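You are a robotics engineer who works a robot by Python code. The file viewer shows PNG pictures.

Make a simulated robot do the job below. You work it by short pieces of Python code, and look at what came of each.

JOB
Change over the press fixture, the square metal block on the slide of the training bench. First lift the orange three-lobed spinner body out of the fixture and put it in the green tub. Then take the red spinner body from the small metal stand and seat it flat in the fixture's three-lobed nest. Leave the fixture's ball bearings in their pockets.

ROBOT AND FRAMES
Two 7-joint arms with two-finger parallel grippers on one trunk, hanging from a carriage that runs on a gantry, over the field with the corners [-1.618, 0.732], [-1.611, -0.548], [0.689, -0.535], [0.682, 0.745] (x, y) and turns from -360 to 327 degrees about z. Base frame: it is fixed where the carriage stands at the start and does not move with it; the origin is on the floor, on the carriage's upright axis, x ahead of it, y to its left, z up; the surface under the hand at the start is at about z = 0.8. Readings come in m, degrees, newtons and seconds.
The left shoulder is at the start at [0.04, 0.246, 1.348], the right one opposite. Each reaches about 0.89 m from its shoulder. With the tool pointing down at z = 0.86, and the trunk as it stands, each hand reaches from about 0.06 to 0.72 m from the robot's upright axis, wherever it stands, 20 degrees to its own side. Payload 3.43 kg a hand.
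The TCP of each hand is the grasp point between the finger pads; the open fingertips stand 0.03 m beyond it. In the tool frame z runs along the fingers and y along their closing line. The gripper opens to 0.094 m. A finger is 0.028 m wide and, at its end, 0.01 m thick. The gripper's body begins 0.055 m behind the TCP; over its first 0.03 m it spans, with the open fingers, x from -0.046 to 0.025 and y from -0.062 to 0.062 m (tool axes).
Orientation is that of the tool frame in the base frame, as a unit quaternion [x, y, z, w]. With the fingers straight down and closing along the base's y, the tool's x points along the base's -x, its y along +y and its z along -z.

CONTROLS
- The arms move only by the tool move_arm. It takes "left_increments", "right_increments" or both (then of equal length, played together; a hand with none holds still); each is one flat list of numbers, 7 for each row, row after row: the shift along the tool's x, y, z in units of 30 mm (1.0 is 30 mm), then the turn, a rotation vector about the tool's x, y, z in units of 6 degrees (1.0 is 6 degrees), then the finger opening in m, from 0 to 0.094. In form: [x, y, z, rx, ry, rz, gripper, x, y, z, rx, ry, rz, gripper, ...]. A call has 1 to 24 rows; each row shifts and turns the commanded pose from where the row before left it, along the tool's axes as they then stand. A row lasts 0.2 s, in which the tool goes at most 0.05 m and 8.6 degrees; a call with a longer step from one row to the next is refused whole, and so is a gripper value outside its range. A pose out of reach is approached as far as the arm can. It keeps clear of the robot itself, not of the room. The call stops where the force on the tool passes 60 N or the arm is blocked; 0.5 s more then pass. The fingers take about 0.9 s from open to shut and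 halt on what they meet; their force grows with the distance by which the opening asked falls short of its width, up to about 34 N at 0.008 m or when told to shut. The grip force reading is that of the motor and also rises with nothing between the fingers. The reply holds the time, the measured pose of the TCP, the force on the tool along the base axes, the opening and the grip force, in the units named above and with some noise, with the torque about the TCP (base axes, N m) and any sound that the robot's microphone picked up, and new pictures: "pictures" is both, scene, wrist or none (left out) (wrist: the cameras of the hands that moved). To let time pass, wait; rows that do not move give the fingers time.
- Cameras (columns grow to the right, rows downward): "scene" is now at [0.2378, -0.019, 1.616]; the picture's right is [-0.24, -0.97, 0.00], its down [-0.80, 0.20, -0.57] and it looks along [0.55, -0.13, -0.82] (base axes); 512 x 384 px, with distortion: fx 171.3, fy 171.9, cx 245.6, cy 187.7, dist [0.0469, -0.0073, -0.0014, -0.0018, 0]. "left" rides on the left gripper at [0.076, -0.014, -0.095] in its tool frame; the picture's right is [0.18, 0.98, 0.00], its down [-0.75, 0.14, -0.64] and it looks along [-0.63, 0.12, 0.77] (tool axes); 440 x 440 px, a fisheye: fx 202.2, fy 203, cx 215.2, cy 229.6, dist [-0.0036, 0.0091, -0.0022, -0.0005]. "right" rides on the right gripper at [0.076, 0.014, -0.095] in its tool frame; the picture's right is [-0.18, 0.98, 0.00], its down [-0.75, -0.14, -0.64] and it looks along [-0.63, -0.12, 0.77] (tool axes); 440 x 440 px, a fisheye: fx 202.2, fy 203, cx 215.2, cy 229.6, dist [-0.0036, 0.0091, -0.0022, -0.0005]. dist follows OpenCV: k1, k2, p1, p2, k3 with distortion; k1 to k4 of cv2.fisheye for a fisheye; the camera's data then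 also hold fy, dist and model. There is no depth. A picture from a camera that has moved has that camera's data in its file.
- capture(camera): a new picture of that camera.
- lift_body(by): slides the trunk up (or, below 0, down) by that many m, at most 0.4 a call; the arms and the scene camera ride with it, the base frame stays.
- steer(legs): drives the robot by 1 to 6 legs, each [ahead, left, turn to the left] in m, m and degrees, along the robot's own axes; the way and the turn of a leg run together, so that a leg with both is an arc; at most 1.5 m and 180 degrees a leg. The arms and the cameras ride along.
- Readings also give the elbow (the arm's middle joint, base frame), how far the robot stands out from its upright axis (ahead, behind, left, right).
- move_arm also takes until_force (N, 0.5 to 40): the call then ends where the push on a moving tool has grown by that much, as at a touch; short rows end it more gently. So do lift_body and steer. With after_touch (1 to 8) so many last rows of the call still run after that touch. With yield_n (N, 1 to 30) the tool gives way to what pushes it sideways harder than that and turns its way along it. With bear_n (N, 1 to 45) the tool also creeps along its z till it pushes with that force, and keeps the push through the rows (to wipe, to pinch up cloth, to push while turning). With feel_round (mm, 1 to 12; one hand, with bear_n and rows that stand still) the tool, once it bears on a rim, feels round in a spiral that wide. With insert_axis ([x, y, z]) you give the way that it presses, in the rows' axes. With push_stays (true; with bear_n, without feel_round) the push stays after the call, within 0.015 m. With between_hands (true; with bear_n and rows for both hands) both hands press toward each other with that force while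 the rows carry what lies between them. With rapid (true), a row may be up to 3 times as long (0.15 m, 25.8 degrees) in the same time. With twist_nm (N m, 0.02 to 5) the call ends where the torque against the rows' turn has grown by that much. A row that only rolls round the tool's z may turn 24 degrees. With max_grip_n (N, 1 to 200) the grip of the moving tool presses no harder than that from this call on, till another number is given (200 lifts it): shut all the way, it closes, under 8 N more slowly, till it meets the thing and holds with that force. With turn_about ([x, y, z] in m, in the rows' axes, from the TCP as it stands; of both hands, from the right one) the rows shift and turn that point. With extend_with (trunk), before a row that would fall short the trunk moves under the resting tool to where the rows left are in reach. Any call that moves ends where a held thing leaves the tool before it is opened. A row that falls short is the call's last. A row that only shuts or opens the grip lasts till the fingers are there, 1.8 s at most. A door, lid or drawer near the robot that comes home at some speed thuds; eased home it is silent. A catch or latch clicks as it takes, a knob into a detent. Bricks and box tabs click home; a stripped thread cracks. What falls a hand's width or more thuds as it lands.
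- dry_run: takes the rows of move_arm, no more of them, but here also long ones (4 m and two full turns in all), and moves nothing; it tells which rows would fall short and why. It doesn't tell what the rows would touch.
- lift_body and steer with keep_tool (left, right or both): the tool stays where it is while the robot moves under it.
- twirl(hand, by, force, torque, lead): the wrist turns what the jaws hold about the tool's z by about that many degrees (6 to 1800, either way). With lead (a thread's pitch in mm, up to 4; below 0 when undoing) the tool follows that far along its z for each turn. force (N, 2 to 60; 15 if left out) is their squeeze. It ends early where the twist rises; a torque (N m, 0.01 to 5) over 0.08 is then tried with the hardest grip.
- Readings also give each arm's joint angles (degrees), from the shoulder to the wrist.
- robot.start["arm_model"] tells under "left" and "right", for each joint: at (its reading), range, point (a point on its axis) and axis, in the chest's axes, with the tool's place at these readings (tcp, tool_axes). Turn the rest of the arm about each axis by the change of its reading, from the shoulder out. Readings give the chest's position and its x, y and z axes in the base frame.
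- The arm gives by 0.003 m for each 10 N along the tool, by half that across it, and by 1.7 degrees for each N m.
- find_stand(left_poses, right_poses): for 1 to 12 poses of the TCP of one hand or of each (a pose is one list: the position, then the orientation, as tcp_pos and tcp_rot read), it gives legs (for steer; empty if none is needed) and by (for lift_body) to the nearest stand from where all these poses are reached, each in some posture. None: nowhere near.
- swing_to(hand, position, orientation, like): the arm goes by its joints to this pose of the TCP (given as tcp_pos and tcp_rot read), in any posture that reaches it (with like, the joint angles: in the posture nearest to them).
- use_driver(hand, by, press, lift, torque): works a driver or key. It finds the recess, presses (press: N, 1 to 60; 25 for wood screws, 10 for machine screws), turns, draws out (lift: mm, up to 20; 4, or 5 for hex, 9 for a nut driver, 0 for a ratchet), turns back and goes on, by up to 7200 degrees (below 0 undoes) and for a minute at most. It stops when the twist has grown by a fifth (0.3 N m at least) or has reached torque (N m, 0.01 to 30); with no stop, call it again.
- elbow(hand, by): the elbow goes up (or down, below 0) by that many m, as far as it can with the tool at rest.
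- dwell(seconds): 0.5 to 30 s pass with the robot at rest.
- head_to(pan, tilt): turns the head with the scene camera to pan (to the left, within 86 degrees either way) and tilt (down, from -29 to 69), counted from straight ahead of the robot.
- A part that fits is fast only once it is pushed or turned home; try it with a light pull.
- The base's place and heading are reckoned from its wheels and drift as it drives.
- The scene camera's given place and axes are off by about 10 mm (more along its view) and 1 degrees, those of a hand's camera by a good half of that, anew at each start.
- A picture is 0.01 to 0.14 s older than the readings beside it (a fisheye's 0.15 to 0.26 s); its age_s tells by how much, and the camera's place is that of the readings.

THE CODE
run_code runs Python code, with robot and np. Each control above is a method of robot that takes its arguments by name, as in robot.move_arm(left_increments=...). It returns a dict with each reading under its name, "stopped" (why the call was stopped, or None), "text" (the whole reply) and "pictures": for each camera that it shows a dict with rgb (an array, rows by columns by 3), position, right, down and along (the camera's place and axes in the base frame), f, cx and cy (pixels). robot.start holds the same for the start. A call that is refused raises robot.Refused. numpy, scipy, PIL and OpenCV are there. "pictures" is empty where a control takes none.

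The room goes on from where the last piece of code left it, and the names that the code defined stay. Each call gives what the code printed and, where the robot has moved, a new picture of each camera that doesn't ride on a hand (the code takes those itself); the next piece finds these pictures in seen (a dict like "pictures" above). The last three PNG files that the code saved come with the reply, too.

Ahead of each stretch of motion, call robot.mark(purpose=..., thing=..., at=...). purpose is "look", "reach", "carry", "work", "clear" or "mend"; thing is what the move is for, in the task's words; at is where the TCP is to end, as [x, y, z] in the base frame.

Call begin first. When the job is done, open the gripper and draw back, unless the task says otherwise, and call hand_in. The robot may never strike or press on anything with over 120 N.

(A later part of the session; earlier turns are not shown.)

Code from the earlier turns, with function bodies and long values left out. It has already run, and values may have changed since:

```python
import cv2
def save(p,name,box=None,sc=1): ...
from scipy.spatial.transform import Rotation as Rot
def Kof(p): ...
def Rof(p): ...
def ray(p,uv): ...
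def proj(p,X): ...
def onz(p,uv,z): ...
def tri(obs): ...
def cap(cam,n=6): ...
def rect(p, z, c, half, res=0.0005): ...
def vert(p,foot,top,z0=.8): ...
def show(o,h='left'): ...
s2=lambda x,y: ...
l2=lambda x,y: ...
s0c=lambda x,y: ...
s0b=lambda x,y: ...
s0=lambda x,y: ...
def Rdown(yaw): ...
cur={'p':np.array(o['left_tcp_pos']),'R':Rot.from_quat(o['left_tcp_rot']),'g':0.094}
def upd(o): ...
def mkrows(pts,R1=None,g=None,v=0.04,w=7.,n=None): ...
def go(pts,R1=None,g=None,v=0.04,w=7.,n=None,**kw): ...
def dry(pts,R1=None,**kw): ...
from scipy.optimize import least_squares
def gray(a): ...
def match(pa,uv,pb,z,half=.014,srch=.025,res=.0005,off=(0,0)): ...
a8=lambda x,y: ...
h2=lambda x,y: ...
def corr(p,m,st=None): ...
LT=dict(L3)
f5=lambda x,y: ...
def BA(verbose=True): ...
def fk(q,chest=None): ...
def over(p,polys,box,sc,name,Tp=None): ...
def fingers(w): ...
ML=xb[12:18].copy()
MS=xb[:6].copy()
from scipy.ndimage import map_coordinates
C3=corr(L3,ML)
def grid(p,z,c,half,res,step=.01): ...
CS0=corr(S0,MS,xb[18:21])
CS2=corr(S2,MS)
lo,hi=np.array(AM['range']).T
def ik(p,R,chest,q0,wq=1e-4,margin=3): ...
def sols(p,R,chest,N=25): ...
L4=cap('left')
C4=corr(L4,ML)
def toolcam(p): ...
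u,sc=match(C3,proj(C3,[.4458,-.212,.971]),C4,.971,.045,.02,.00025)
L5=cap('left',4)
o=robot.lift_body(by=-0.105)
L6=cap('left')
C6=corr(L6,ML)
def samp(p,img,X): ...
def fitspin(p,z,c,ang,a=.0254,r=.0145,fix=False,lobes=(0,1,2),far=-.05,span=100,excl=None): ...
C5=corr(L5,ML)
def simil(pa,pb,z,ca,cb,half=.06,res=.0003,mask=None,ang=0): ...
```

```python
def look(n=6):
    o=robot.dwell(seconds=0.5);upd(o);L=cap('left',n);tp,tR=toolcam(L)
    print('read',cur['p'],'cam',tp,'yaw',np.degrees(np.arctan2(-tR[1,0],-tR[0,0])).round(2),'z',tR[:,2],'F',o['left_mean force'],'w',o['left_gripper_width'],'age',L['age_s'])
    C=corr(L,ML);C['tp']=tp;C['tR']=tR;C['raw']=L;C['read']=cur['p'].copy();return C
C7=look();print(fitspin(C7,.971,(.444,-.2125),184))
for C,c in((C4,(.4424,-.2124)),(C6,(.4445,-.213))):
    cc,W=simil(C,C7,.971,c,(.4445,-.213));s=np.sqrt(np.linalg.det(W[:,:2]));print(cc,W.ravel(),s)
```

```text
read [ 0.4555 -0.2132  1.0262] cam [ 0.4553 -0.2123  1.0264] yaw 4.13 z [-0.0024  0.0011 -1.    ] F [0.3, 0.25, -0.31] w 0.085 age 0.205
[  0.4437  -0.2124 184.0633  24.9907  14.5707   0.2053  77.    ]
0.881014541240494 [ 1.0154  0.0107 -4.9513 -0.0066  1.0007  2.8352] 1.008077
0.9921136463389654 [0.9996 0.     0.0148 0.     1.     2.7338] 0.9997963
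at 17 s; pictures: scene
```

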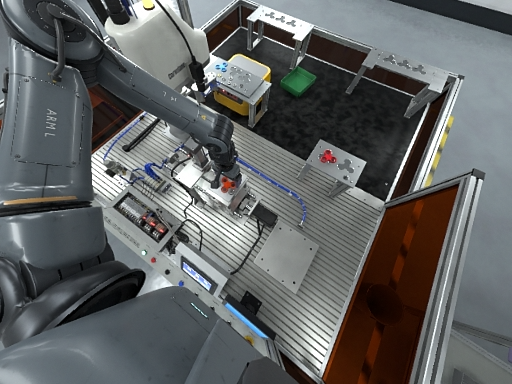

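```python
def rel(steps,g=None,rot=None):
    # steps: list of base-frame shifts; rot: list of base-frame rotation vectors (deg)
    g=cur['g'] if g is None else g;R=cur['R'];rows=[]
    for i,d in enumerate(steps):
        rv=np.zeros(3) if rot is None or i>=len(rot) else R.inv().apply(rot[i])
        rows+=list(R.inv().apply(d)/.03)+list(rv/6)+[g];R=R*Rot.from_rotvec(np.radians(rv))
    return [float(x) for x in rows]
def mv(rows,**kw):
    o=robot.move_arm(left_increments=rows,**kw);cur['g']=rows[-1];upd(o);show(o);return o
rows=rel([[0,.0001,-.005]]*4+[[0,0,-.0015]]*10)
t=robot.dry_run(left_increments=rows)['text'];print(t)
if 'every row' in t:
    robot.mark(purpose="reach",thing="orange spinner body",at=[0.4555,-0.2125,0.999])
    o=mv(rows,until_force=3);print(o['text'][:300])
    C8=look();print(fitspin(C8,.971,(.444,-.2125),184));save(C8,'a.png',(110,90,330,290),5)
```

```text
every row is in reach
stopped stopped in row 10 (left hand): the force on the tool changed by as much as was asked; the commanded pose now lies on the row's line, as far along as the tool got
time_s 19.7
left_tcp_pos [0.4542, -0.2122, 1.0004]
left_tcp_rot [-0.036, 0.999, 0.0, 0.0]
left_ft_force [0.0, 0.7, 0.6]
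left_wrist_torque [-0.02, -0.01, -0.01]
left_gripper_width 0.085
left_grip_force 0.1
left_joint angles [-66.4, 143.8, 29.3, 114.0, -40.9, 0.9, 161.8]
left_elbow [0.3503, -0.0524, 1.4832]
robot x, y, heading [0.0415, -0.4874, 0.2]
chest position [0.041, -0.4876, 1.3937]
stands out [0.467, 0.094, 0.516, 0.629]
* left joints allow a turn about the tool's z of [330.0, -10.0]
* stopped in row 10 (left hand) the force on the tool changed by as much as was asked; the commanded pose now lies on the row's line, as far along as the tool got
time_s: 19.7
left_tcp_pos: [0.4542, -0.2122, 1.0004]
left_tcp_rot: [-0.036, 0.999, 0.0, 0.0]
left_ft_force: [0.0, 0.7, 0.6]
left_wrist_torque: [-0.02, -0.01, -0.01]
left_gripper_width: 0.085
left_grip_force: 0.1
left_joint angles: [-66.4, 143.8, 29.3, 114.0, -40.9, 0.9, 161.8]
left_elbow: [0.3503, -
read [ 0.4543 -0.2123  1.0004] cam [ 0.4547 -0.2125  1.0009] yaw 4.19 z [ 0.0002  0.0006 -1.    ] F [-0.36, -0.08, -0.15] w 0.085 age 0.222
[  0.4441  -0.213  183.985   25.243   14.2705   0.3487  76.    ]
at 20 s; pictures: scene, a.png
```

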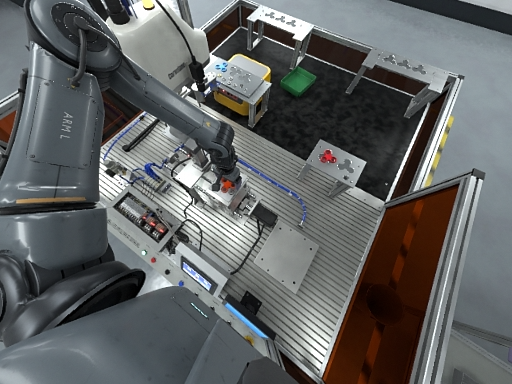

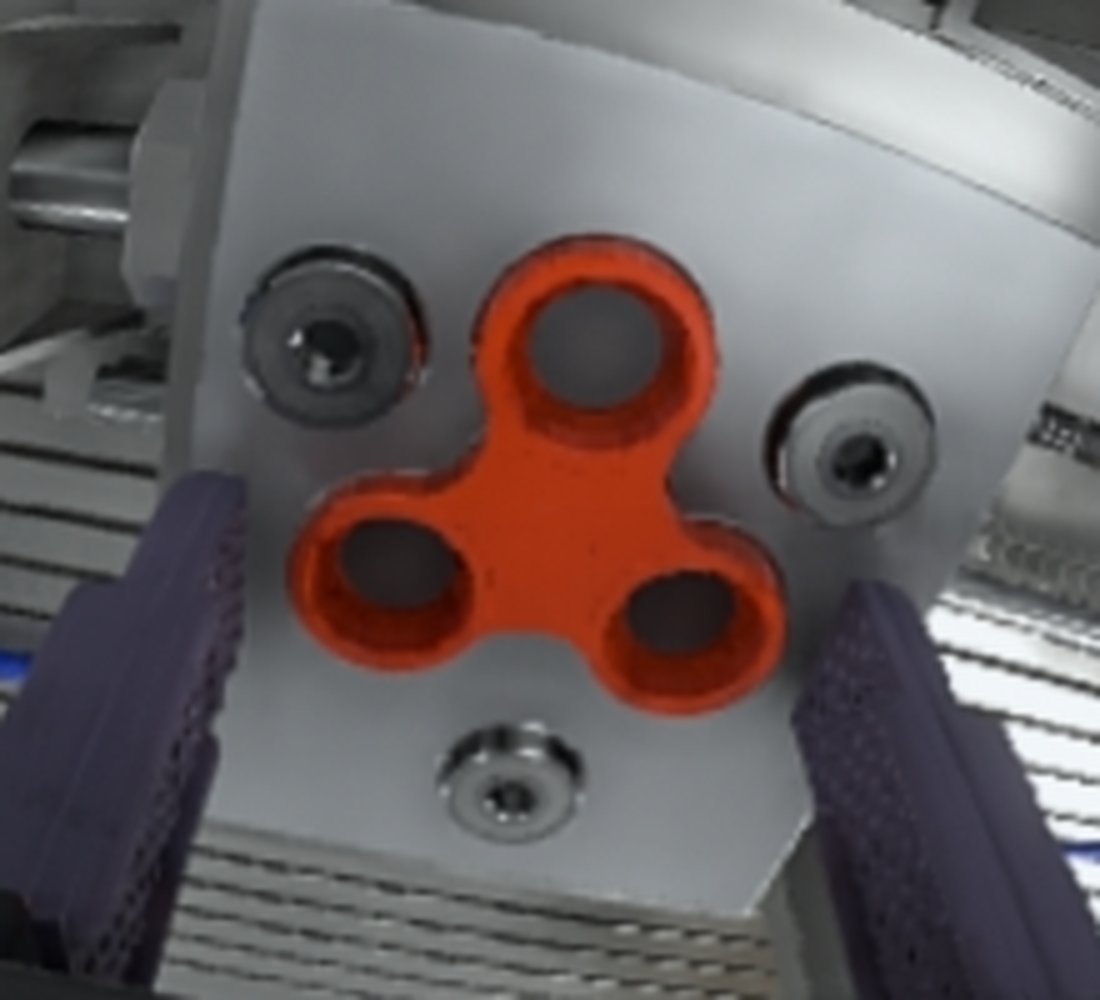

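```python
o=mv(rel([[0,0,0]],g=0.0),max_grip_n=22)
C9=look();save(C9,'a.png',(110,90,330,290),5)
for z in(.971,.974):
    for C in(C7,C8,C9):print(z,fitspin(C,z,(.443,-.2125),184))
```

```text
stopped None
time_s 21.3
left_tcp_pos [0.4543, -0.2123, 1.0004]
left_tcp_rot [-0.036, 0.999, 0.0, 0.0]
left_ft_force [-0.1, -0.2, -0.9]
left_wrist_torque [-0.05, 0.01, 0.01]
left_gripper_width 0.07
left_grip_force 19.3
left_joint angles [-66.4, 143.8, 29.3, 114.0, -40.9, 0.9, 161.8]
left_elbow [0.3503, -0.0524, 1.4832]
robot x, y, heading [0.0414, -0.4874, 0.2]
chest position [0.041, -0.4876, 1.3937]
stands out [0.467, 0.094, 0.516, 0.629]
* left_mean force [-0.18, -0.15, 0.27]
* right_mean force [0.27, 0.07, -0.04]
* left joints allow a turn about the tool's z of [330.0, -10.0]
read [ 0.4543 -0.2123  1.0004] cam [ 0.4547 -0.2125  1.0009] yaw 4.19 z [ 0.0002  0.0007 -1.    ] F [-0.16, 0.48, 0.29] w 0.07 age 0.216
0.971 [  0.4437  -0.2124 184.0637  24.9899  14.5717   0.2053  77.    ]
0.971 [  0.4441  -0.213  183.9854  25.2416  14.2723   0.349   76.    ]
0.971 [  0.443   -0.2131 185.6331  24.4556  14.7669   0.1685  77.    ]
0.974 [  0.4423  -0.2129 184.0623  24.4681  14.262    0.2015  77.    ]
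0.974 [  0.4424  -0.2136 183.986   24.6023  13.8974   0.3397  76.    ]
0.974 [  0.4413  -0.2137 185.6312  23.8296  14.3875   0.1647  77.    ]
at 22 s; pictures: scene, a.png
```

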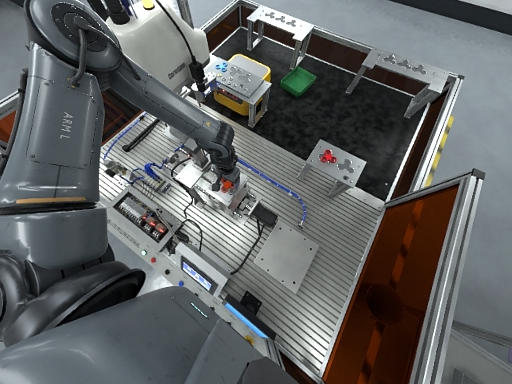

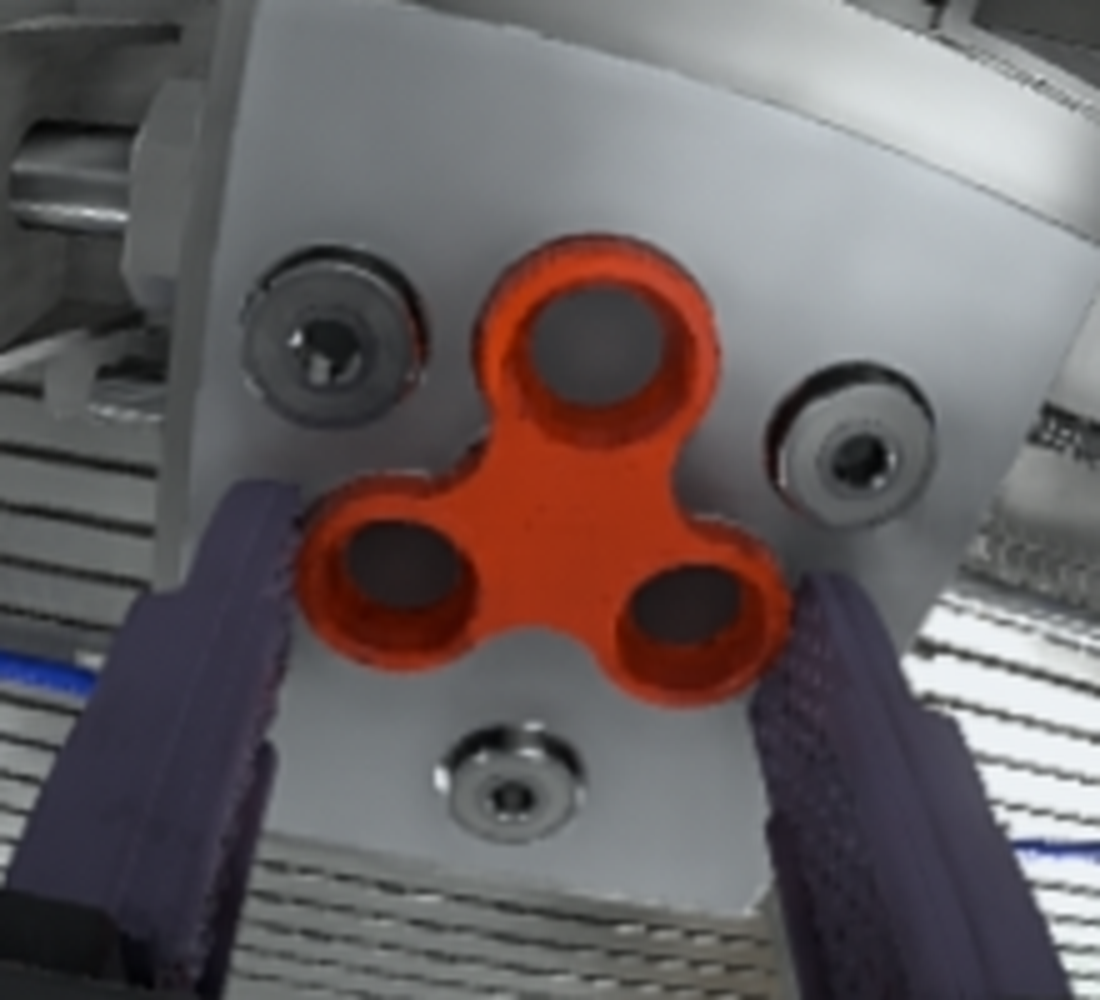

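```python
robot.mark(purpose="carry",thing="orange spinner body",at=[0.454,-0.212,1.05])
o=mv(rel([[0,0,.003],[0,0,.004],[0,0,.006],[0,0,.012],[0,0,.015],[0,0,.01]]))
C10=look();save(C10,'a.png',(110,70,330,290),5)
def path(qa,qb,chest):
    Ps=[];Es=[];tilt=[]
    for t in np.linspace(0,1,11):
        P,Rm,pts=fk(qa+(qb-qa)*t,chest);Ps.append(P);Es.append(pts[3]);tilt.append(np.degrees(np.arccos(-Rm[2,2])))
    return np.array(Ps),np.array(Es),np.array(tilt)
chs=np.array([.041,-.4876,1.394])
for pa in([.454,-.212,1.22],[.36,-.23,1.22]):
  qa,e=ik(np.array(pa),Rdown(4),chs,np.array(o['left_joint angles']));print('A',pa,qa.round(0),e)
  for pb in([.58,-.32,1.2],[.5,-.35,1.2]):
    for seed in([80,10,-110,80,-70,-10,140],[110,10,-135,80,-50,-10,150]):
        qb,e=ik(np.array(pb),Rdown(0),chs,np.array(seed,float));P,E,tl=path(qa,qb,chs)
        print(pb,qb.round(0),round(e,4),'elbow',E[-1].round(2),'\n',P[::2].round(2).tolist(),tl.max().round(0))
```

```text
stopped None
time_s 23.4
left_tcp_pos [0.4538, -0.2118, 1.0493]
left_tcp_rot [-0.036, 0.999, 0.0, 0.0]
left_ft_force [-0.5, -0.5, 0.2]
left_wrist_torque [-0.02, 0.02, 0.0]
left_gripper_width 0.07
left_grip_force 20.3
left_joint angles [-60.3, 139.7, 33.0, 118.1, -48.1, 4.2, 162.0]
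left_elbow [0.3309, -0.0353, 1.5057]
robot x, y, heading [0.0414, -0.4874, 0.2]
chest position [0.041, -0.4876, 1.3942]
stands out [0.463, 0.094, 0.535, 0.629]
* left joints allow a turn about the tool's z of [330.0, -10.0]
read [ 0.454  -0.2119  1.0491] cam [ 0.4551 -0.2123  1.0504] yaw 4.2 z [-0.0007  0.0007 -1.    ] F [0.34, 0.07, -0.41] w 0.07 age 0.206
A [0.454, -0.212, 1.22] [-38. 135.  40. 123. -64.  24. 162.] 2.781560593282644e-08
code28:8: RuntimeWarning: invalid value encountered in arccos
  P,Rm,pts=fk(qa+(qb-qa)*t,chest);Ps.append(P);Es.append(pts[3]);tilt.append(np.degrees(np.arccos(-Rm[2,2])))
[0.58, -0.32, 1.2] [ 111.   27. -110.   88.  -81.   19.  150.] 0.0 elbow [ 0.38 -0.11  1.5 ] 
 [[0.45, -0.21, 1.22], [0.45, -0.05, 1.24], [0.45, -0.05, 1.17], [0.5, -0.18, 1.13], [0.53, -0.3, 1.14], [0.58, -0.32, 1.2]] nan
[0.58, -0.32, 1.2] [ 121.   23. -125.   92.  -67.   27.  155.] 0.0 elbow [ 0.37 -0.13  1.54] 
 [[0.45, -0.21, 1.22], [0.45, -0.06, 1.23], [0.46, -0.08, 1.17], [0.5, -0.23, 1.13], [0.52, -0.35, 1.14], [0.58, -0.32, 1.2]] nan
[0.5, -0.35, 1.2] [ 112.   31. -105.  108.  -81.   17.  166.] 0.0 elbow [ 0.37 -0.09  1.5 ] 
 [[0.45, -0.21, 1.22], [0.44, -0.07, 1.24], [0.44, -0.08, 1.19], [0.47, -0.21, 1.16], [0.48, -0.33, 1.17], [0.5, -0.35, 1.2]] nan
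[0.5, -0.35, 1.2] [ 121.   28. -118.  109.  -69.   22.  169.] 0.0 elbow [ 0.36 -0.11  1.54] 
 [[0.45, -0.21, 1.22], [0.44, -0.08, 1.24], [0.44, -0.11, 1.19], [0.47, -0.25, 1.17], [0.47, -0.37, 1.18], [0.5, -0.35, 1.2]] nan
A [0.36, -0.23, 1.22] [-49. 119.  65. 140. -81.  22. 169.] 0.012419013062303877
[0.58, -0.32, 1.2] [ 111.   27. -110.   88.  -81.   19.  150.] 0.0 elbow [ 0.38 -0.11  1.5 ] 
 [[0.36, -0.22, 1.22], [0.39, -0.12, 1.22], [0.42, -0.13, 1.18], [0.47, -0.24, 1.15], [0.51, -0.34, 1.15], [0.58, -0.32, 1.2]] nan
[0.58, -0.32, 1.2] [ 121.   23. -125.   92.  -67.   27.  155.] 0.0 elbow [ 0.37 -0.13  1.54] 
 [[0.36, -0.22, 1.22], [0.39, -0.14, 1.22], [0.42, -0.17, 1.18], [0.46, -0.3, 1.16], [0.49, -0.39, 1.15], [0.58, -0.32, 1.2]] nan
[0.5, -0.35, 1.2] [ 112.   31. -105.  108.  -81.   17.  166.] 0.0 elbow [ 0.37 -0.09  1.5 ] 
 [[0.36, -0.22, 1.22], [0.38, -0.14, 1.22], [0.4, -0.15, 1.19], [0.44, -0.26, 1.18], [0.45, -0.36, 1.18], [0.5, -0.35, 1.2]] nan
[0.5, -0.35, 1.2] [ 121.   28. -118.  109.  -69.   22.  169.] 0.0 elbow [ 0.36 -0.11  1.54] 
 [[0.36, -0.22, 1.22], [0.38, -0.14, 1.22], [0.4, -0.18, 1.19], [0.43, -0.3, 1.19], [0.44, -0.4, 1.19], [0.5, -0.35, 1.2]] nan
at 24 s; pictures: scene, a.png
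```

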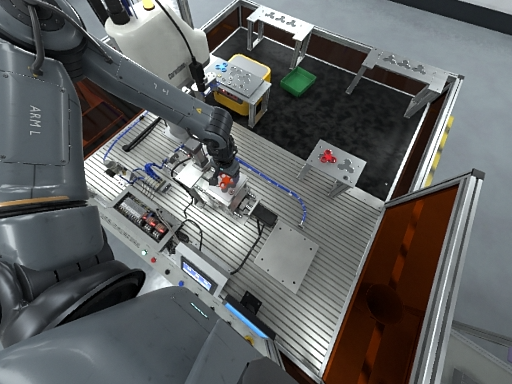

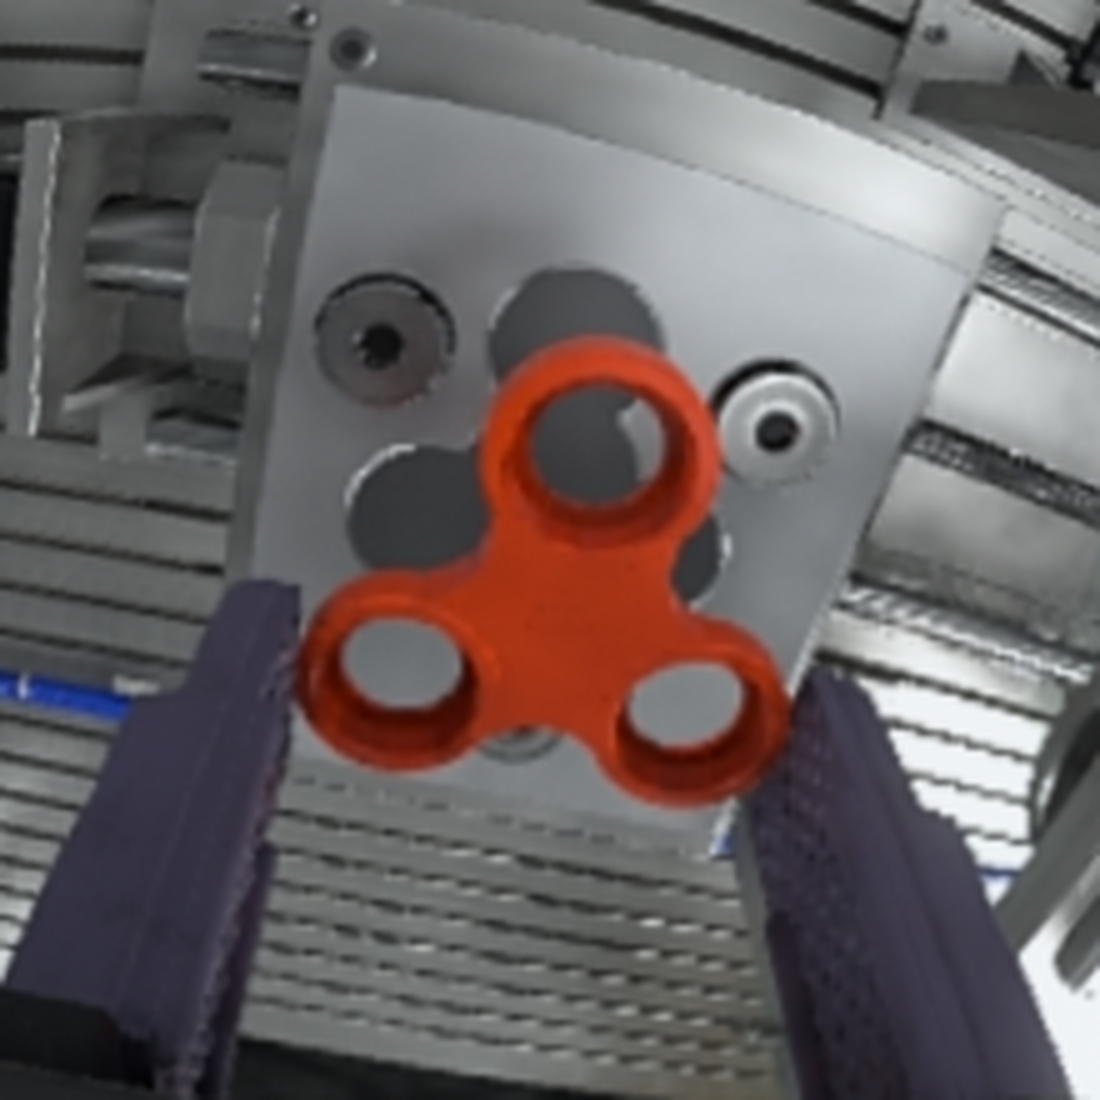

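```python
def path(qa,qb,chest):
    Ps=[];Es=[];tilt=[];W=[]
    for t in np.linspace(0,1,21):
        P,Rm,pts=fk(qa+(qb-qa)*t,chest);Ps.append(P);Es.append(pts[3]);W.append(pts[5]);tilt.append(np.degrees(np.arccos(np.clip(-Rm[2,2],-1,1))))
    return np.array(Ps),np.array(Es),np.array(tilt),np.array(W)
qn=np.array(o['left_joint angles']);outl=[]
for pa in([.44,-.3,1.14],[.42,-.35,1.15],[.42,-.33,1.2],[.44,-.36,1.22]):
  qa,e=ik(np.array(pa),Rdown(-12),chs,qn);print('A',pa,qa.round(0),round(e,4))
  for pb in([.62,-.28,1.1],[.62,-.36,1.1],[.58,-.4,1.1],[.64,-.25,1.05],[.66,-.25,1.12],[.62,-.36,1.16]):
    for seed in([70,5,-80,60,-80,-10,130],[90,5,-120,60,-55,-10,135]):
        qb,e=ik(np.array(pb),Rdown(-12),chs,np.array(seed,float),margin=6);P,E,tl,W=path(qa,qb,chs)
        d=(P[-1]-P[0]);t=np.clip((P-P[0])@d/(d@d),0,1);dev=np.linalg.norm(P-P[0]-t[:,None]*d,axis=1).max()
        print(pb,qb.round(0),round(e,3),'elb',E[-1].round(2),'ymax %.2f zmin %.3f dev %.2f tilt %.0f'%(P[:,1].max(),P[:,2].min(),dev,tl.max()))
```

```text
A [0.44, -0.3, 1.14] [-58. 144.  53. 124. -62.  12. 161.] 0.0
[0.62, -0.28, 1.1] [  96.   28. -107.   75.  -78.    9.  126.] 0.0 elb [ 0.39 -0.11  1.42] ymax 0.04 zmin 1.016 dev 0.33 tilt 29
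[0.62, -0.28, 1.1] [ 101.   26. -115.   77.  -72.   14.  128.] 0.0 elb [ 0.39 -0.12  1.44] ymax 0.03 zmin 1.015 dev 0.32 tilt 33
[0.62, -0.36, 1.1] [  96.   17. -107.   71.  -78.   10.  132.] 0.0 elb [ 0.41 -0.17  1.42] ymax 0.03 zmin 1.006 dev 0.33 tilt 34
[0.62, -0.36, 1.1] [  99.   17. -112.   72.  -74.   14.  134.] 0.0 elb [ 0.41 -0.17  1.43] ymax 0.02 zmin 1.008 dev 0.32 tilt 37
[0.58, -0.4, 1.1] [  96.   17. -105.   80.  -78.    8.  142.] 0.0 elb [ 0.41 -0.17  1.42] ymax 0.01 zmin 1.025 dev 0.31 tilt 35
[0.58, -0.4, 1.1] [  99.   16. -110.   82.  -74.   11.  144.] 0.0 elb [ 0.41 -0.18  1.44] ymax 0.00 zmin 1.028 dev 0.30 tilt 37
[0.64, -0.25, 1.05] [  88.   27. -101.   64.  -78.    3.  115.] 0.0 elb [ 0.4  -0.11  1.37] ymax 0.07 zmin 0.969 dev 0.36 tilt 25
[0.64, -0.25, 1.05] [  99.   24. -124.   69.  -63.   18.  125.] 0.0 elb [ 0.4  -0.13  1.43] ymax 0.03 zmin 0.961 dev 0.32 tilt 35
[0.66, -0.25, 1.12] [  99.   24. -112.   62.  -78.   16.  116.] 0.0 elb [ 0.4  -0.13  1.43] ymax 0.05 zmin 0.997 dev 0.35 tilt 32
[0.66, -0.25, 1.12] [ 102.   23. -117.   63.  -74.   20.  118.] 0.0 elb [ 0.4  -0.13  1.44] ymax 0.05 zmin 0.996 dev 0.34 tilt 34
[0.62, -0.36, 1.16] [ 105.   17. -111.   74.  -78.   19.  134.] 0.0 elb [ 0.4  -0.17  1.47] ymax 0.01 zmin 1.046 dev 0.31 tilt 38
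[0.62, -0.36, 1.16] [ 105.   17. -111.   74.  -78.   19.  134.] 0.0 elb [ 0.41 -0.17  1.47] ymax 0.01 zmin 1.046 dev 0.32 tilt 38
A [0.42, -0.35, 1.15] [-63. 144.  63. 128. -66.  10. 168.] 0.0139
[0.62, -0.28, 1.1] [  96.   28. -107.   75.  -78.    9.  126.] 0.0 elb [ 0.39 -0.11  1.42] ymax 0.02 zmin 1.024 dev 0.34 tilt 30
[0.62, -0.28, 1.1] [ 101.   26. -115.   77.  -72.   14.  128.] 0.0 elb [ 0.39 -0.12  1.44] ymax 0.01 zmin 1.023 dev 0.33 tilt 33
[0.62, -0.36, 1.1] [  96.   17. -107.   71.  -78.   10.  132.] 0.0 elb [ 0.41 -0.17  1.42] ymax 0.01 zmin 1.015 dev 0.36 tilt 35
[0.62, -0.36, 1.1] [  99.   17. -112.   72.  -74.   14.  134.] 0.0 elb [ 0.41 -0.17  1.43] ymax 0.01 zmin 1.017 dev 0.35 tilt 37
[0.58, -0.4, 1.1] [  96.   17. -105.   80.  -78.    8.  142.] 0.0 elb [ 0.41 -0.17  1.42] ymax -0.01 zmin 1.035 dev 0.34 tilt 35
[0.58, -0.4, 1.1] [  99.   16. -110.   82.  -74.   11.  144.] 0.0 elb [ 0.41 -0.18  1.44] ymax -0.01 zmin 1.039 dev 0.33 tilt 38
[0.64, -0.25, 1.05] [  88.   27. -101.   64.  -78.    3.  115.] 0.0 elb [ 0.4  -0.11  1.37] ymax 0.06 zmin 0.975 dev 0.36 tilt 26
[0.64, -0.25, 1.05] [  99.   24. -124.   69.  -63.   18.  125.] 0.0 elb [ 0.4  -0.13  1.43] ymax 0.02 zmin 0.968 dev 0.32 tilt 35
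[0.66, -0.25, 1.12] [  99.   24. -112.   62.  -78.   16.  116.] 0.0 elb [ 0.4  -0.13  1.43] ymax 0.04 zmin 1.006 dev 0.35 tilt 33
[0.66, -0.25, 1.12] [ 102.   23. -117.   63.  -74.   20.  118.] 0.0 elb [ 0.4  -0.13  1.44] ymax 0.03 zmin 1.004 dev 0.34 tilt 35
[0.62, -0.36, 1.16] [ 105.   17. -111.   74.  -78.   19.  134.] 0.0 elb [ 0.4  -0.17  1.47] ymax -0.00 zmin 1.057 dev 0.34 tilt 39
[0.62, -0.36, 1.16] [ 105.   17. -111.   74.  -78.   19.  134.] 0.0 elb [ 0.41 -0.17  1.47] ymax -0.00 zmin 1.057 dev 0.34 tilt 39
A [0.42, -0.33, 1.2] [-57. 144.  66. 128. -71.  18. 167.] 0.0
[0.62, -0.28, 1.1] [  96.   28. -107.   75.  -78.    9.  126.] 0.0 elb [ 0.39 -0.11  1.42] ymax 0.01 zmin 1.041 dev 0.33 tilt 32
[0.62, -0.28, 1.1] [ 101.   26. -115.   77.  -72.   14.  128.] 0.0 elb [ 0.39 -0.12  1.44] ymax -0.00 zmin 1.041 dev 0.31 tilt 35
[0.62, -0.36, 1.1] [  96.   17. -107.   71.  -78.   10.  132.] 0.0 elb [ 0.41 -0.17  1.42] ymax 0.00 zmin 1.035 dev 0.34 tilt 37
[0.62, -0.36, 1.1] [  99.   17. -112.   72.  -74.   14.  134.] 0.0 elb [ 0.41 -0.17  1.43] ymax -0.01 zmin 1.037 dev 0.33 tilt 39
[0.58, -0.4, 1.1] [  96.   17. -105.   80.  -78.    8.  142.] 0.0 elb [ 0.41 -0.17  1.42] ymax -0.02 zmin 1.055 dev 0.32 tilt 37
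[0.58, -0.4, 1.1] [  99.   16. -110.   82.  -74.   11.  144.] 0.0 elb [ 0.41 -0.18  1.44] ymax -0.02 zmin 1.059 dev 0.31 tilt 39
[0.64, -0.25, 1.05] [  88.   27. -101.   64.  -78.    3.  115.] 0.0 elb [ 0.4  -0.11  1.37] ymax 0.04 zmin 0.990 dev 0.34 tilt 28
[0.64, -0.25, 1.05] [  99.   24. -124.   69.  -63.   18.  125.] 0.0 elb [ 0.4  -0.13  1.43] ymax 0.01 zmin 0.984 dev 0.31 tilt 37
[0.66, -0.25, 1.12] [  99.   24. -112.   62.  -78.   16.  116.] 0.0 elb [ 0.4  -0.13  1.43] ymax 0.03 zmin 1.025 dev 0.33 tilt 35
[0.66, -0.25, 1.12] [ 102.   23. -117.   63.  -74.   20.  118.] 0.0 elb [ 0.4  -0.13  1.44] ymax 0.02 zmin 1.023 dev 0.32 tilt 37
[0.62, -0.36, 1.16] [ 105.   17. -111.   74.  -78.   19.  134.] 0.0 elb [ 0.4  -0.17  1.47] ymax -0.01 zmin 1.080 dev 0.32 tilt 41
[0.62, -0.36, 1.16] [ 105.   17. -111.   74.  -78.   19.  134.] 0.0 elb [ 0.41 -0.17  1.47] ymax -0.01 zmin 1.080 dev 0.32 tilt 41
A [0.44, -0.36, 1.22] [-63. 144.  76. 123. -77.  19. 165.] 0.0122
[0.62, -0.28, 1.1] [  96.   28. -107.   75.  -78.    9.  126.] 0.0 elb [ 0.39 -0.11  1.42] ymax 0.03 zmin 1.042 dev 0.35 tilt 32
[0.62, -0.28, 1.1] [ 101.   26. -115.   77.  -72.   14.  128.] 0.0 elb [ 0.39 -0.12  1.44] ymax 0.02 zmin 1.042 dev 0.34 tilt 35
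[0.62, -0.36, 1.1] [  96.   17. -107.   71.  -78.   10.  132.] 0.0 elb [ 0.41 -0.17  1.42] ymax 0.02 zmin 1.036 dev 0.37 tilt 37
[0.62, -0.36, 1.1] [  99.   17. -112.   72.  -74.   14.  134.] 0.0 elb [ 0.41 -0.17  1.43] ymax 0.01 zmin 1.038 dev 0.37 tilt 40
[0.58, -0.4, 1.1] [  96.   17. -105.   80.  -78.    8.  142.] 0.0 elb [ 0.41 -0.17  1.42] ymax 0.00 zmin 1.056 dev 0.36 tilt 37
[0.58, -0.4, 1.1] [  99.   16. -110.   82.  -74.   11.  144.] 0.0 elb [ 0.41 -0.18  1.44] ymax -0.01 zmin 1.060 dev 0.35 tilt 40
[0.64, -0.25, 1.05] [  88.   27. -101.   64.  -78.    3.  115.] 0.0 elb [ 0.4  -0.11  1.37] ymax 0.06 zmin 0.990 dev 0.37 tilt 29
[0.64, -0.25, 1.05] [  99.   24. -124.   69.  -63.   18.  125.] 0.0 elb [ 0.4  -0.13  1.43] ymax 0.02 zmin 0.984 dev 0.33 tilt 38
[0.66, -0.25, 1.12] [  99.   24. -112.   62.  -78.   16.  116.] 0.0 elb [ 0.4  -0.13  1.43] ymax 0.04 zmin 1.025 dev 0.36 tilt 36
[0.66, -0.25, 1.12] [ 102.   23. -117.   63.  -74.   20.  118.] 0.0 elb [ 0.4  -0.13  1.44] ymax 0.04 zmin 1.024 dev 0.35 tilt 38
[0.62, -0.36, 1.16] [ 105.   17. -111.   74.  -78.   19.  134.] 0.0 elb [ 0.4  -0.17  1.47] ymax 0.00 zmin 1.081 dev 0.36 tilt 42
[0.62, -0.36, 1.16] [ 105.   17. -111.   74.  -78.   19.  134.] 0.0 elb [ 0.41 -0.17  1.47] ymax 0.00 zmin 1.081 dev 0.36 tilt 41
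at 24 s; pictures: none, as the robot has not moved
```

```python
def ikb(p,yaw,st,q0,margin=2):
    Z=Rot.from_euler('z',st[3],degrees=True);pl=Z.inv().apply(np.array(p)-st[:3]);R=Rdown(yaw-st[3])
    l=lo+margin;l[1]=92
    def f(q):
        P,Rm,_=fk(q);return np.r_[P-pl,.2*Rot.from_matrix(Rm@R.as_matrix().T).as_rotvec(),1e-4*np.radians(q-q0)]
    s=least_squares(f,np.clip(q0,l+.1,hi-margin-.1),bounds=(l,hi-margin));return s.x,np.linalg.norm(s.fun[:6]),Z.apply(fk(s.x)[2][3])+st[:3]
for st in ([.68,-.49,1.39,-50],[.68,-.4,1.39,-50],[.68,-.4,1.32,-50],[.68,-.4,1.28,-35],[.68,-.35,1.32,-50],[.68,-.35,1.32,-65],[.68,-.35,1.28,-65],[.68,-.3,1.32,-80],[.68,-.4,1.28,-65]):
    q,e,E=ikb([1.37,-.115,.84],-10,np.array(st),qn);Z=Rot.from_euler('z',st[3],degrees=True)
    print(st,q.round(0),round(e,3),E.round(2),'right hand',(Z.apply([.362,-.543,-.19])+st[:3]).round(2),'Lsh',(Z.apply([.04,.246,0])+st[:3]).round(2))
```

```text
[0.68, -0.49, 1.39, -50] [-64.  92.  -9.  69. -15.  18. 126.] 0.031 [ 1.17 -0.16  1.37] right hand [ 0.5  -1.12  1.2 ] Lsh [ 0.89 -0.36  1.39]
[0.68, -0.4, 1.39, -50] [-64.  95.  -2.  77. -21.  11. 130.] 0.034 [ 1.18 -0.08  1.37] right hand [ 0.5  -1.03  1.2 ] Lsh [ 0.89 -0.27  1.39]
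[0.68, -0.4, 1.32, -50] [-52. 105. -21.  79. -17.  20. 139.] 0.0 [ 1.2  -0.12  1.35] right hand [ 0.5  -1.03  1.13] Lsh [ 0.89 -0.27  1.32]
[0.68, -0.4, 1.28, -35] [-64. 125.  -3.  80. -19.  23. 144.] 0.008 [ 1.17 -0.1   1.34] right hand [ 0.67 -1.05  1.09] Lsh [ 0.85 -0.22  1.28]
[0.68, -0.35, 1.32, -50] [-54. 102.  -6.  81. -30.  15. 135.] 0.0 [ 1.2  -0.06  1.33] right hand [ 0.5  -0.98  1.13] Lsh [ 0.89 -0.22  1.32]
[0.68, -0.35, 1.32, -65] [-56. 109. -51.  84.  18.  17. 163.] 0.0 [ 1.25 -0.22  1.35] right hand [ 0.34 -0.91  1.13] Lsh [ 0.92 -0.28  1.32]
[0.68, -0.35, 1.28, -65] [-47. 114. -62.  89.  21.  17. 164.] 0.0 [ 1.25 -0.23  1.35] right hand [ 0.34 -0.91  1.09] Lsh [ 0.92 -0.28  1.28]
[0.68, -0.3, 1.32, -80] [-42. 100. -78.  83.  31.  13. 170.] 0.0 [ 1.27 -0.26  1.34] right hand [ 0.21 -0.75  1.13] Lsh [ 0.93 -0.3   1.32]
[0.68, -0.4, 1.28, -65] [-53. 111. -65.  83.  31.  18. 166.] 0.0 [ 1.25 -0.27  1.33] right hand [ 0.34 -0.96  1.09] Lsh [ 0.92 -0.33  1.28]
at 24 s; pictures: none, as the robot has not moved
```

```python
def leg(D,h0,dth):
    t=np.radians(dth);v=Rot.from_euler('z',-(h0+dth/2),degrees=True).apply([D[0],D[1],0])/np.sinc(t/2/np.pi);return [float(v[0]),float(v[1]),float(dth)]
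robot.mark(purpose="carry",thing="orange spinner body",at=[1.37,-0.115,0.84])
o=go([[0.47,-0.22,1.12]],v=.035)
legs=[leg((.13,-.02),0,-50),leg((.50,.065),-50,0)];print(legs)
o=robot.steer(legs=legs);upd(o);show(o);print(o['right_tcp_pos'],o['chest axes'])
C11=look(3);S4=cap('scene');CS4=corr(S4,MS);save(S4,'a.png',None,2.5);save(C11,'b.png',None,2)
```

```text
stopped None
time_s 25.2
left_tcp_pos [0.4712, -0.221, 1.1206]
left_tcp_rot [-0.036, 0.999, 0.0, 0.0]
left_ft_force [0.0, 0.5, -0.5]
left_wrist_torque [-0.03, 0.03, 0.03]
left_gripper_width 0.07
left_grip_force 19.9
left_joint angles [-52.3, 139.0, 37.5, 118.8, -55.1, 12.7, 162.8]
left_elbow [0.3069, -0.0353, 1.5391]
robot x, y, heading [0.0414, -0.4874, 0.2]
chest position [0.0411, -0.4877, 1.3934]
stands out [0.479, 0.094, 0.536, 0.629]
* left joints allow a turn about the tool's z of [330.0, -10.0]
[[0.13036994269273403, 0.038008847392467654, -50.0], [0.27160091604053604, 0.42480341618911405, 0.0]]
stopped None
time_s 30.5
left_tcp_pos [1.152, -0.5979, 1.121]
left_tcp_rot [0.389, 0.921, 0.0, 0.0]
left_ft_force [0.6, 0.0, 0.7]
left_wrist_torque [0.02, 0.0, -0.03]
left_gripper_width 0.07
left_grip_force 20.1
left_joint angles [-52.3, 139.0, 37.4, 118.7, -55.0, 12.7, 162.8]
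left_elbow [1.1864, -0.3524, 1.5379]
robot x, y, heading [0.6675, -0.4417, -49.9]
chest position [0.6701, -0.4409, 1.3928]
stands out [0.479, 0.094, 0.536, 0.629]
[0.4875, -1.0683, 1.2337] [[0.645, -0.7642, -0.0001], [0.7642, 0.645, -0.0002], [0.0002, 0.0001, 1.0]]
read [ 1.1513 -0.5955  1.1205] cam [ 1.1537 -0.5963  1.1192] yaw -45.74 z [-0.0015  0.0003 -1.    ] F [-0.21, 0.51, -0.1] w 0.07 age 0.201
at 31 s; pictures: scene, a.png, b.png
```

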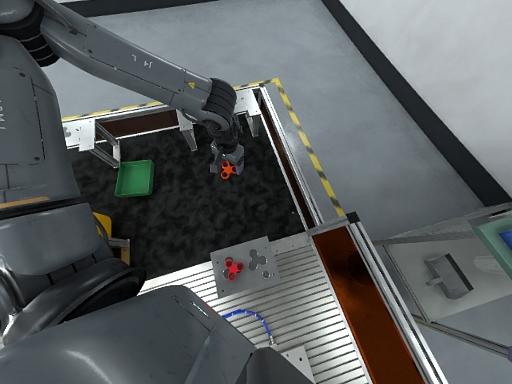

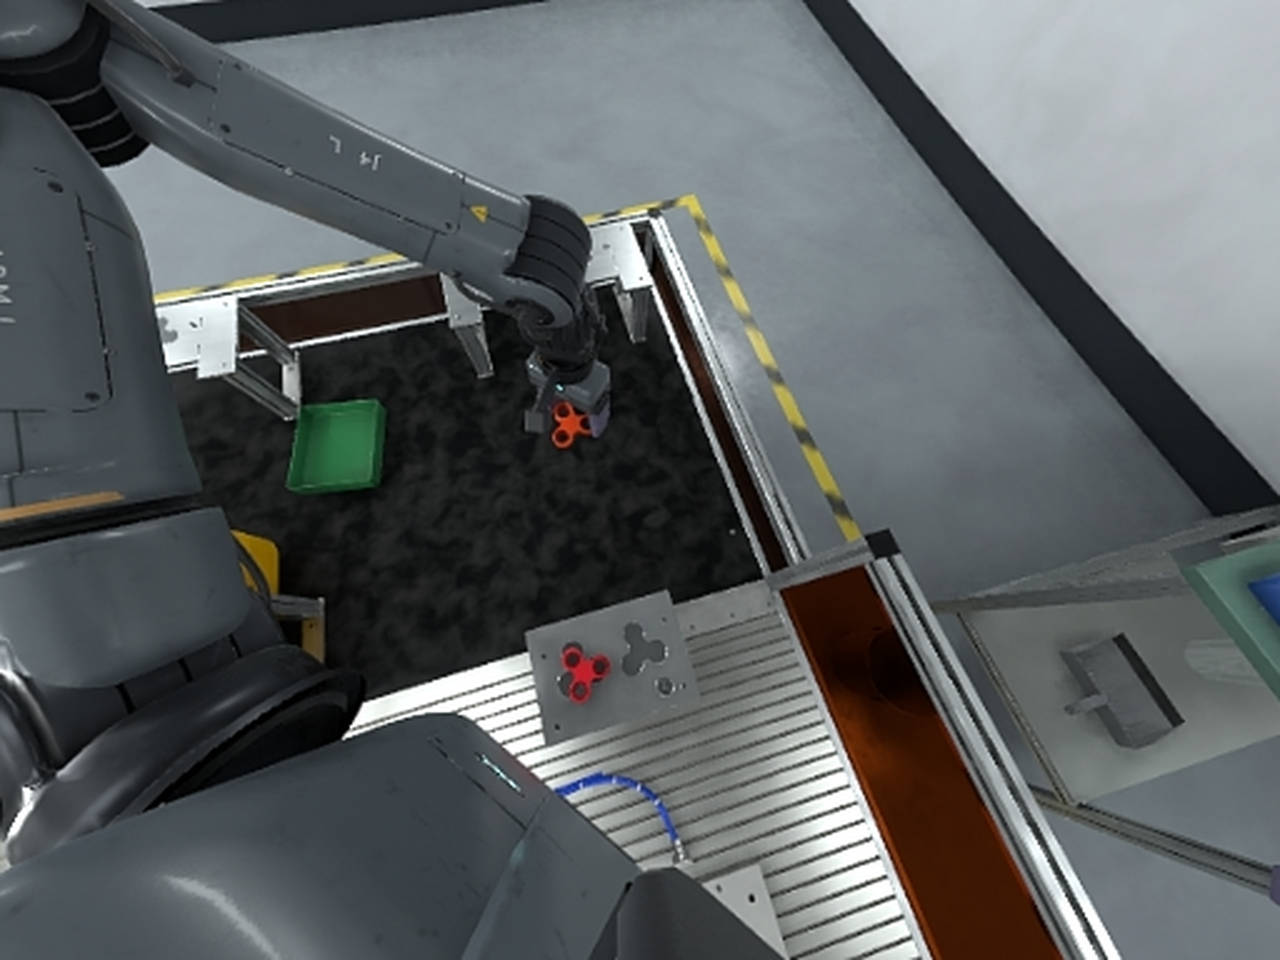

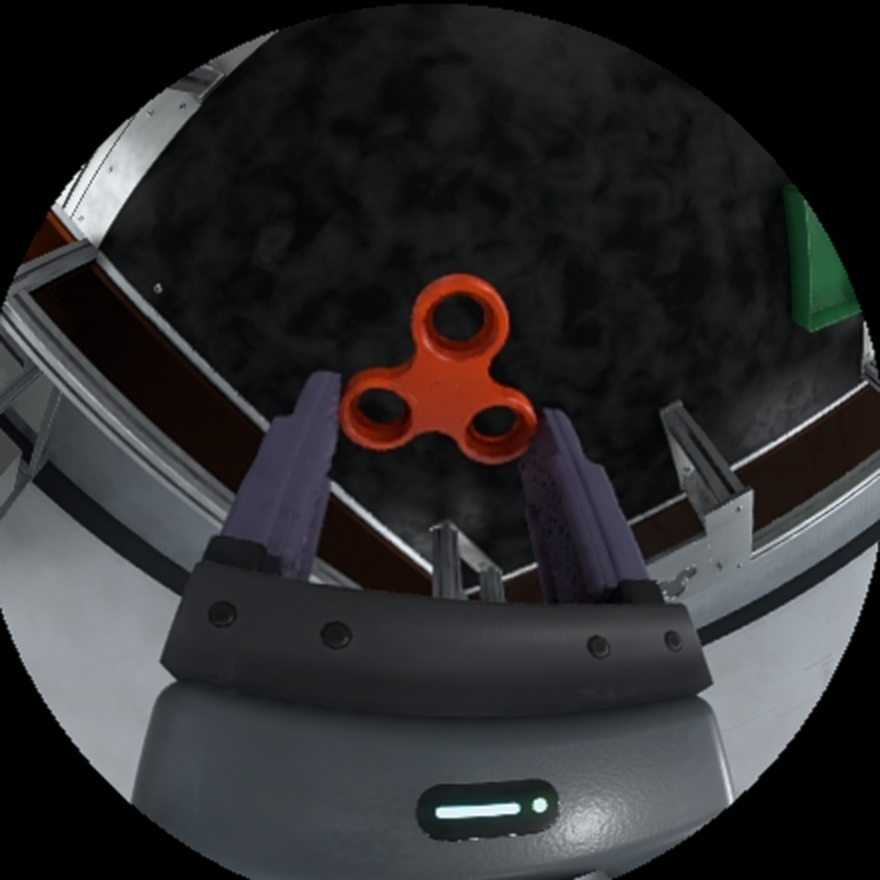

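```python
s4=lambda x,y:(CS4,(x/2.5-.5,y/2.5-.5))
for a,b,c in [((612,345),(852,275),(383,400)),((622,438),(845,355),(377,487)),((487,445),(727,357),(287,491)),((487,350),(753,282),(302,406))]:
    print(tri([(CS0,s0b(*a)[1]),(CS2,s2(*b)[1]),s4(*c)]),onz(*s4(*c),.84))
print('hand cam',onz(C11,[h2(800,330),h2(787,186)],.84))
print('far shelf',onz(*s4(235,375),.97))
print('red',fitspin(CS4,.975,onz(*s4(583,672),.975),150,fix=True))
save(grid(CS4,.975,(.82,-.54),.1,.00025,.02),'a.png')
save(grid(CS4,.84,(1.37,-.1),.2,.0005,.05),'b.png')
for z in (.96,.93,.91,.89):
    print(z,end=' ');dry([[1.33,-.2,1.05],[1.37,-.11,z]],Rdown(-10))
```

```text
(array([ 1.4588, -0.1936,  0.8376]), [array([0.6, 0.4]), array([0.6, 0.4]), array([-2.1, -1. ])]) [ 1.4477 -0.2054  0.84  ]
(array([ 1.2562, -0.1742,  0.8431]), [array([1.7, 0.9]), array([-0.8,  0.6]), array([-1.7, -1.8])]) [ 1.2456 -0.1805  0.84  ]
(array([ 1.2853, -0.0091,  0.8475]), [array([0.7, 0.2]), array([0.1, 0.6]), array([-1.6, -0.9])]) [ 1.2825 -0.0114  0.84  ]
(array([ 1.4824, -0.0317,  0.8387]), [array([0.5, 0.7]), array([ 0.2, -0. ]), array([-1.4, -0.7])]) [ 1.4753 -0.0396  0.84  ]
hand cam [[ 1.4316 -0.2191  0.84  ]
 [ 1.2448 -0.2025  0.84  ]]
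far shelf [ 1.4714 -0.0091  0.97  ]
red [  0.8118  -0.5164 151.2401  25.3998  14.5003   0.2033  80.    ]
0.96 every row is in reach
0.93 every row is in reach
0.91 every row is in reach
0.89 every row is in reach
at 31 s; pictures: scene, a.png, b.png
```

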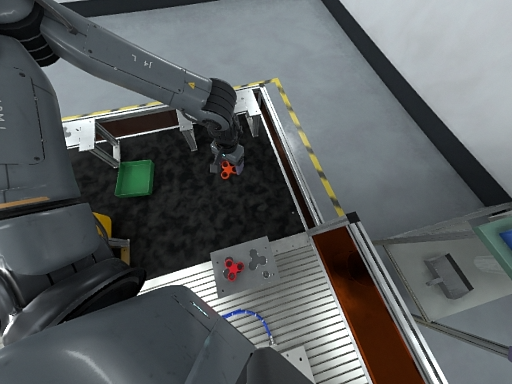

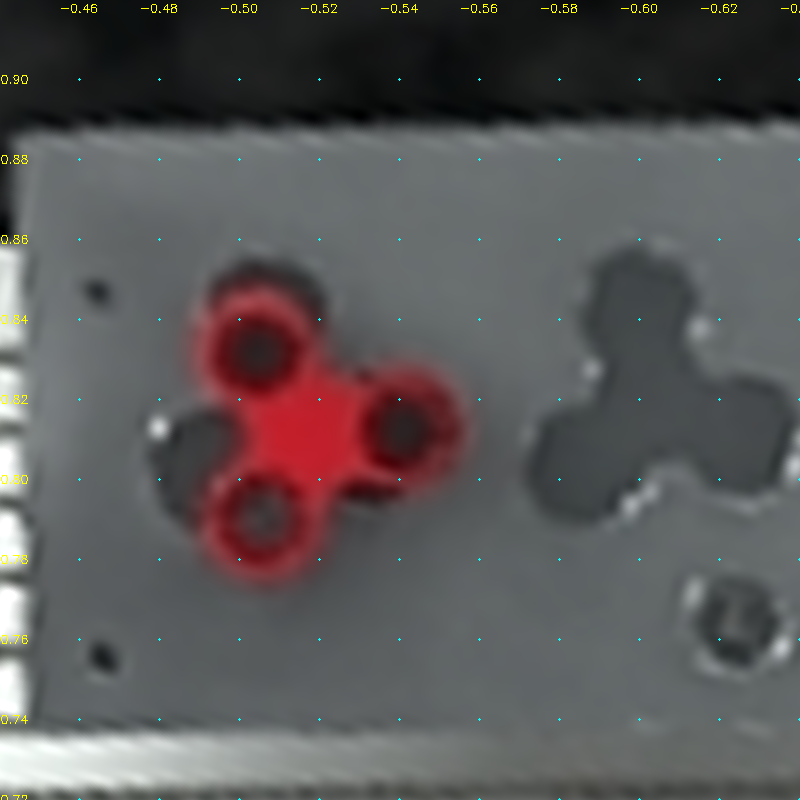

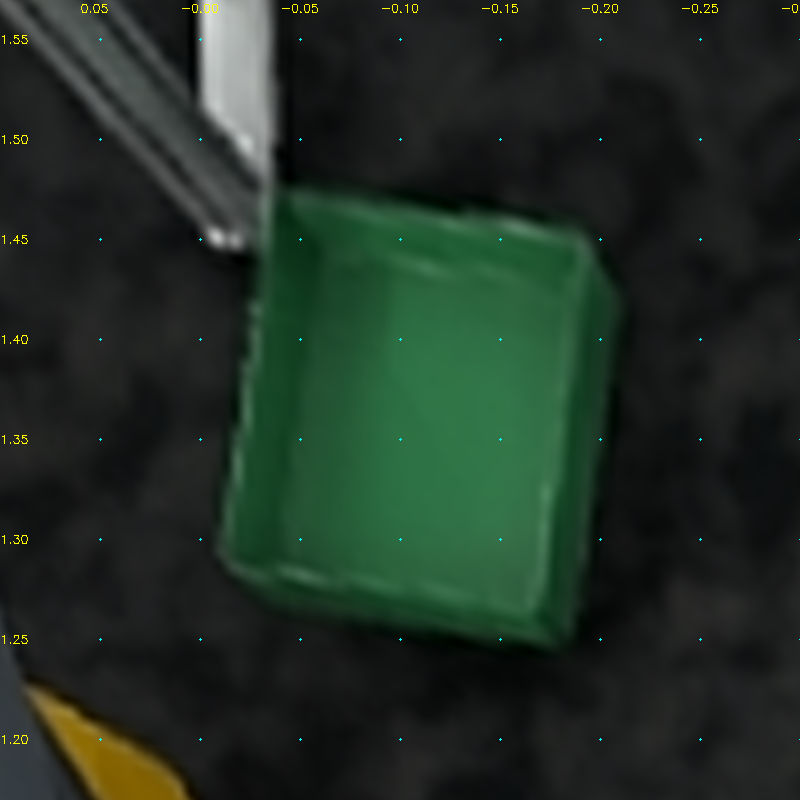

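```python
for z in (.87,.85,.83):
    print(z,end=' ');dry([[1.33,-.17,1.02],[1.365,-.108,z]],Rdown(-12))
o=go([[1.33,-.19,1.03],[1.365,-.108,.905]],Rdown(-12))
C12=look(3);save(C12,'a.png',None,2);save(grid(C12,.84,(1.37,-.1),.2,.0005,.05),'b.png')
```

```text
0.87 every row is in reach
0.85 every row is in reach
0.83 every row is in reach
stopped None
time_s 35.5
left_tcp_pos [1.3661, -0.1081, 0.9047]
left_tcp_rot [0.105, 0.994, -0.001, 0.001]
left_ft_force [-0.1, -0.2, -1.2]
left_wrist_torque [0.0, 0.02, 0.0]
left_gripper_width 0.07
left_grip_force 20.4
left_joint angles [-36.9, 73.4, 13.6, 60.8, -62.2, 0.0, 91.3]
left_elbow [1.1148, -0.0788, 1.3034]
robot x, y, heading [0.668, -0.4416, -49.9]
chest position [0.6707, -0.4422, 1.3959]
stands out [0.41, 0.094, 0.803, 0.629]
* left joints allow a turn about the tool's z of [280.0, -110.0]
read [ 1.366  -0.1081  0.9045] cam [ 1.3688 -0.1081  0.9055] yaw -11.91 z [ 0.0029 -0.0044 -1.    ] F [0.07, 0.04, -0.17] w 0.07 age 0.199
at 36 s; pictures: scene, a.png, b.png
```

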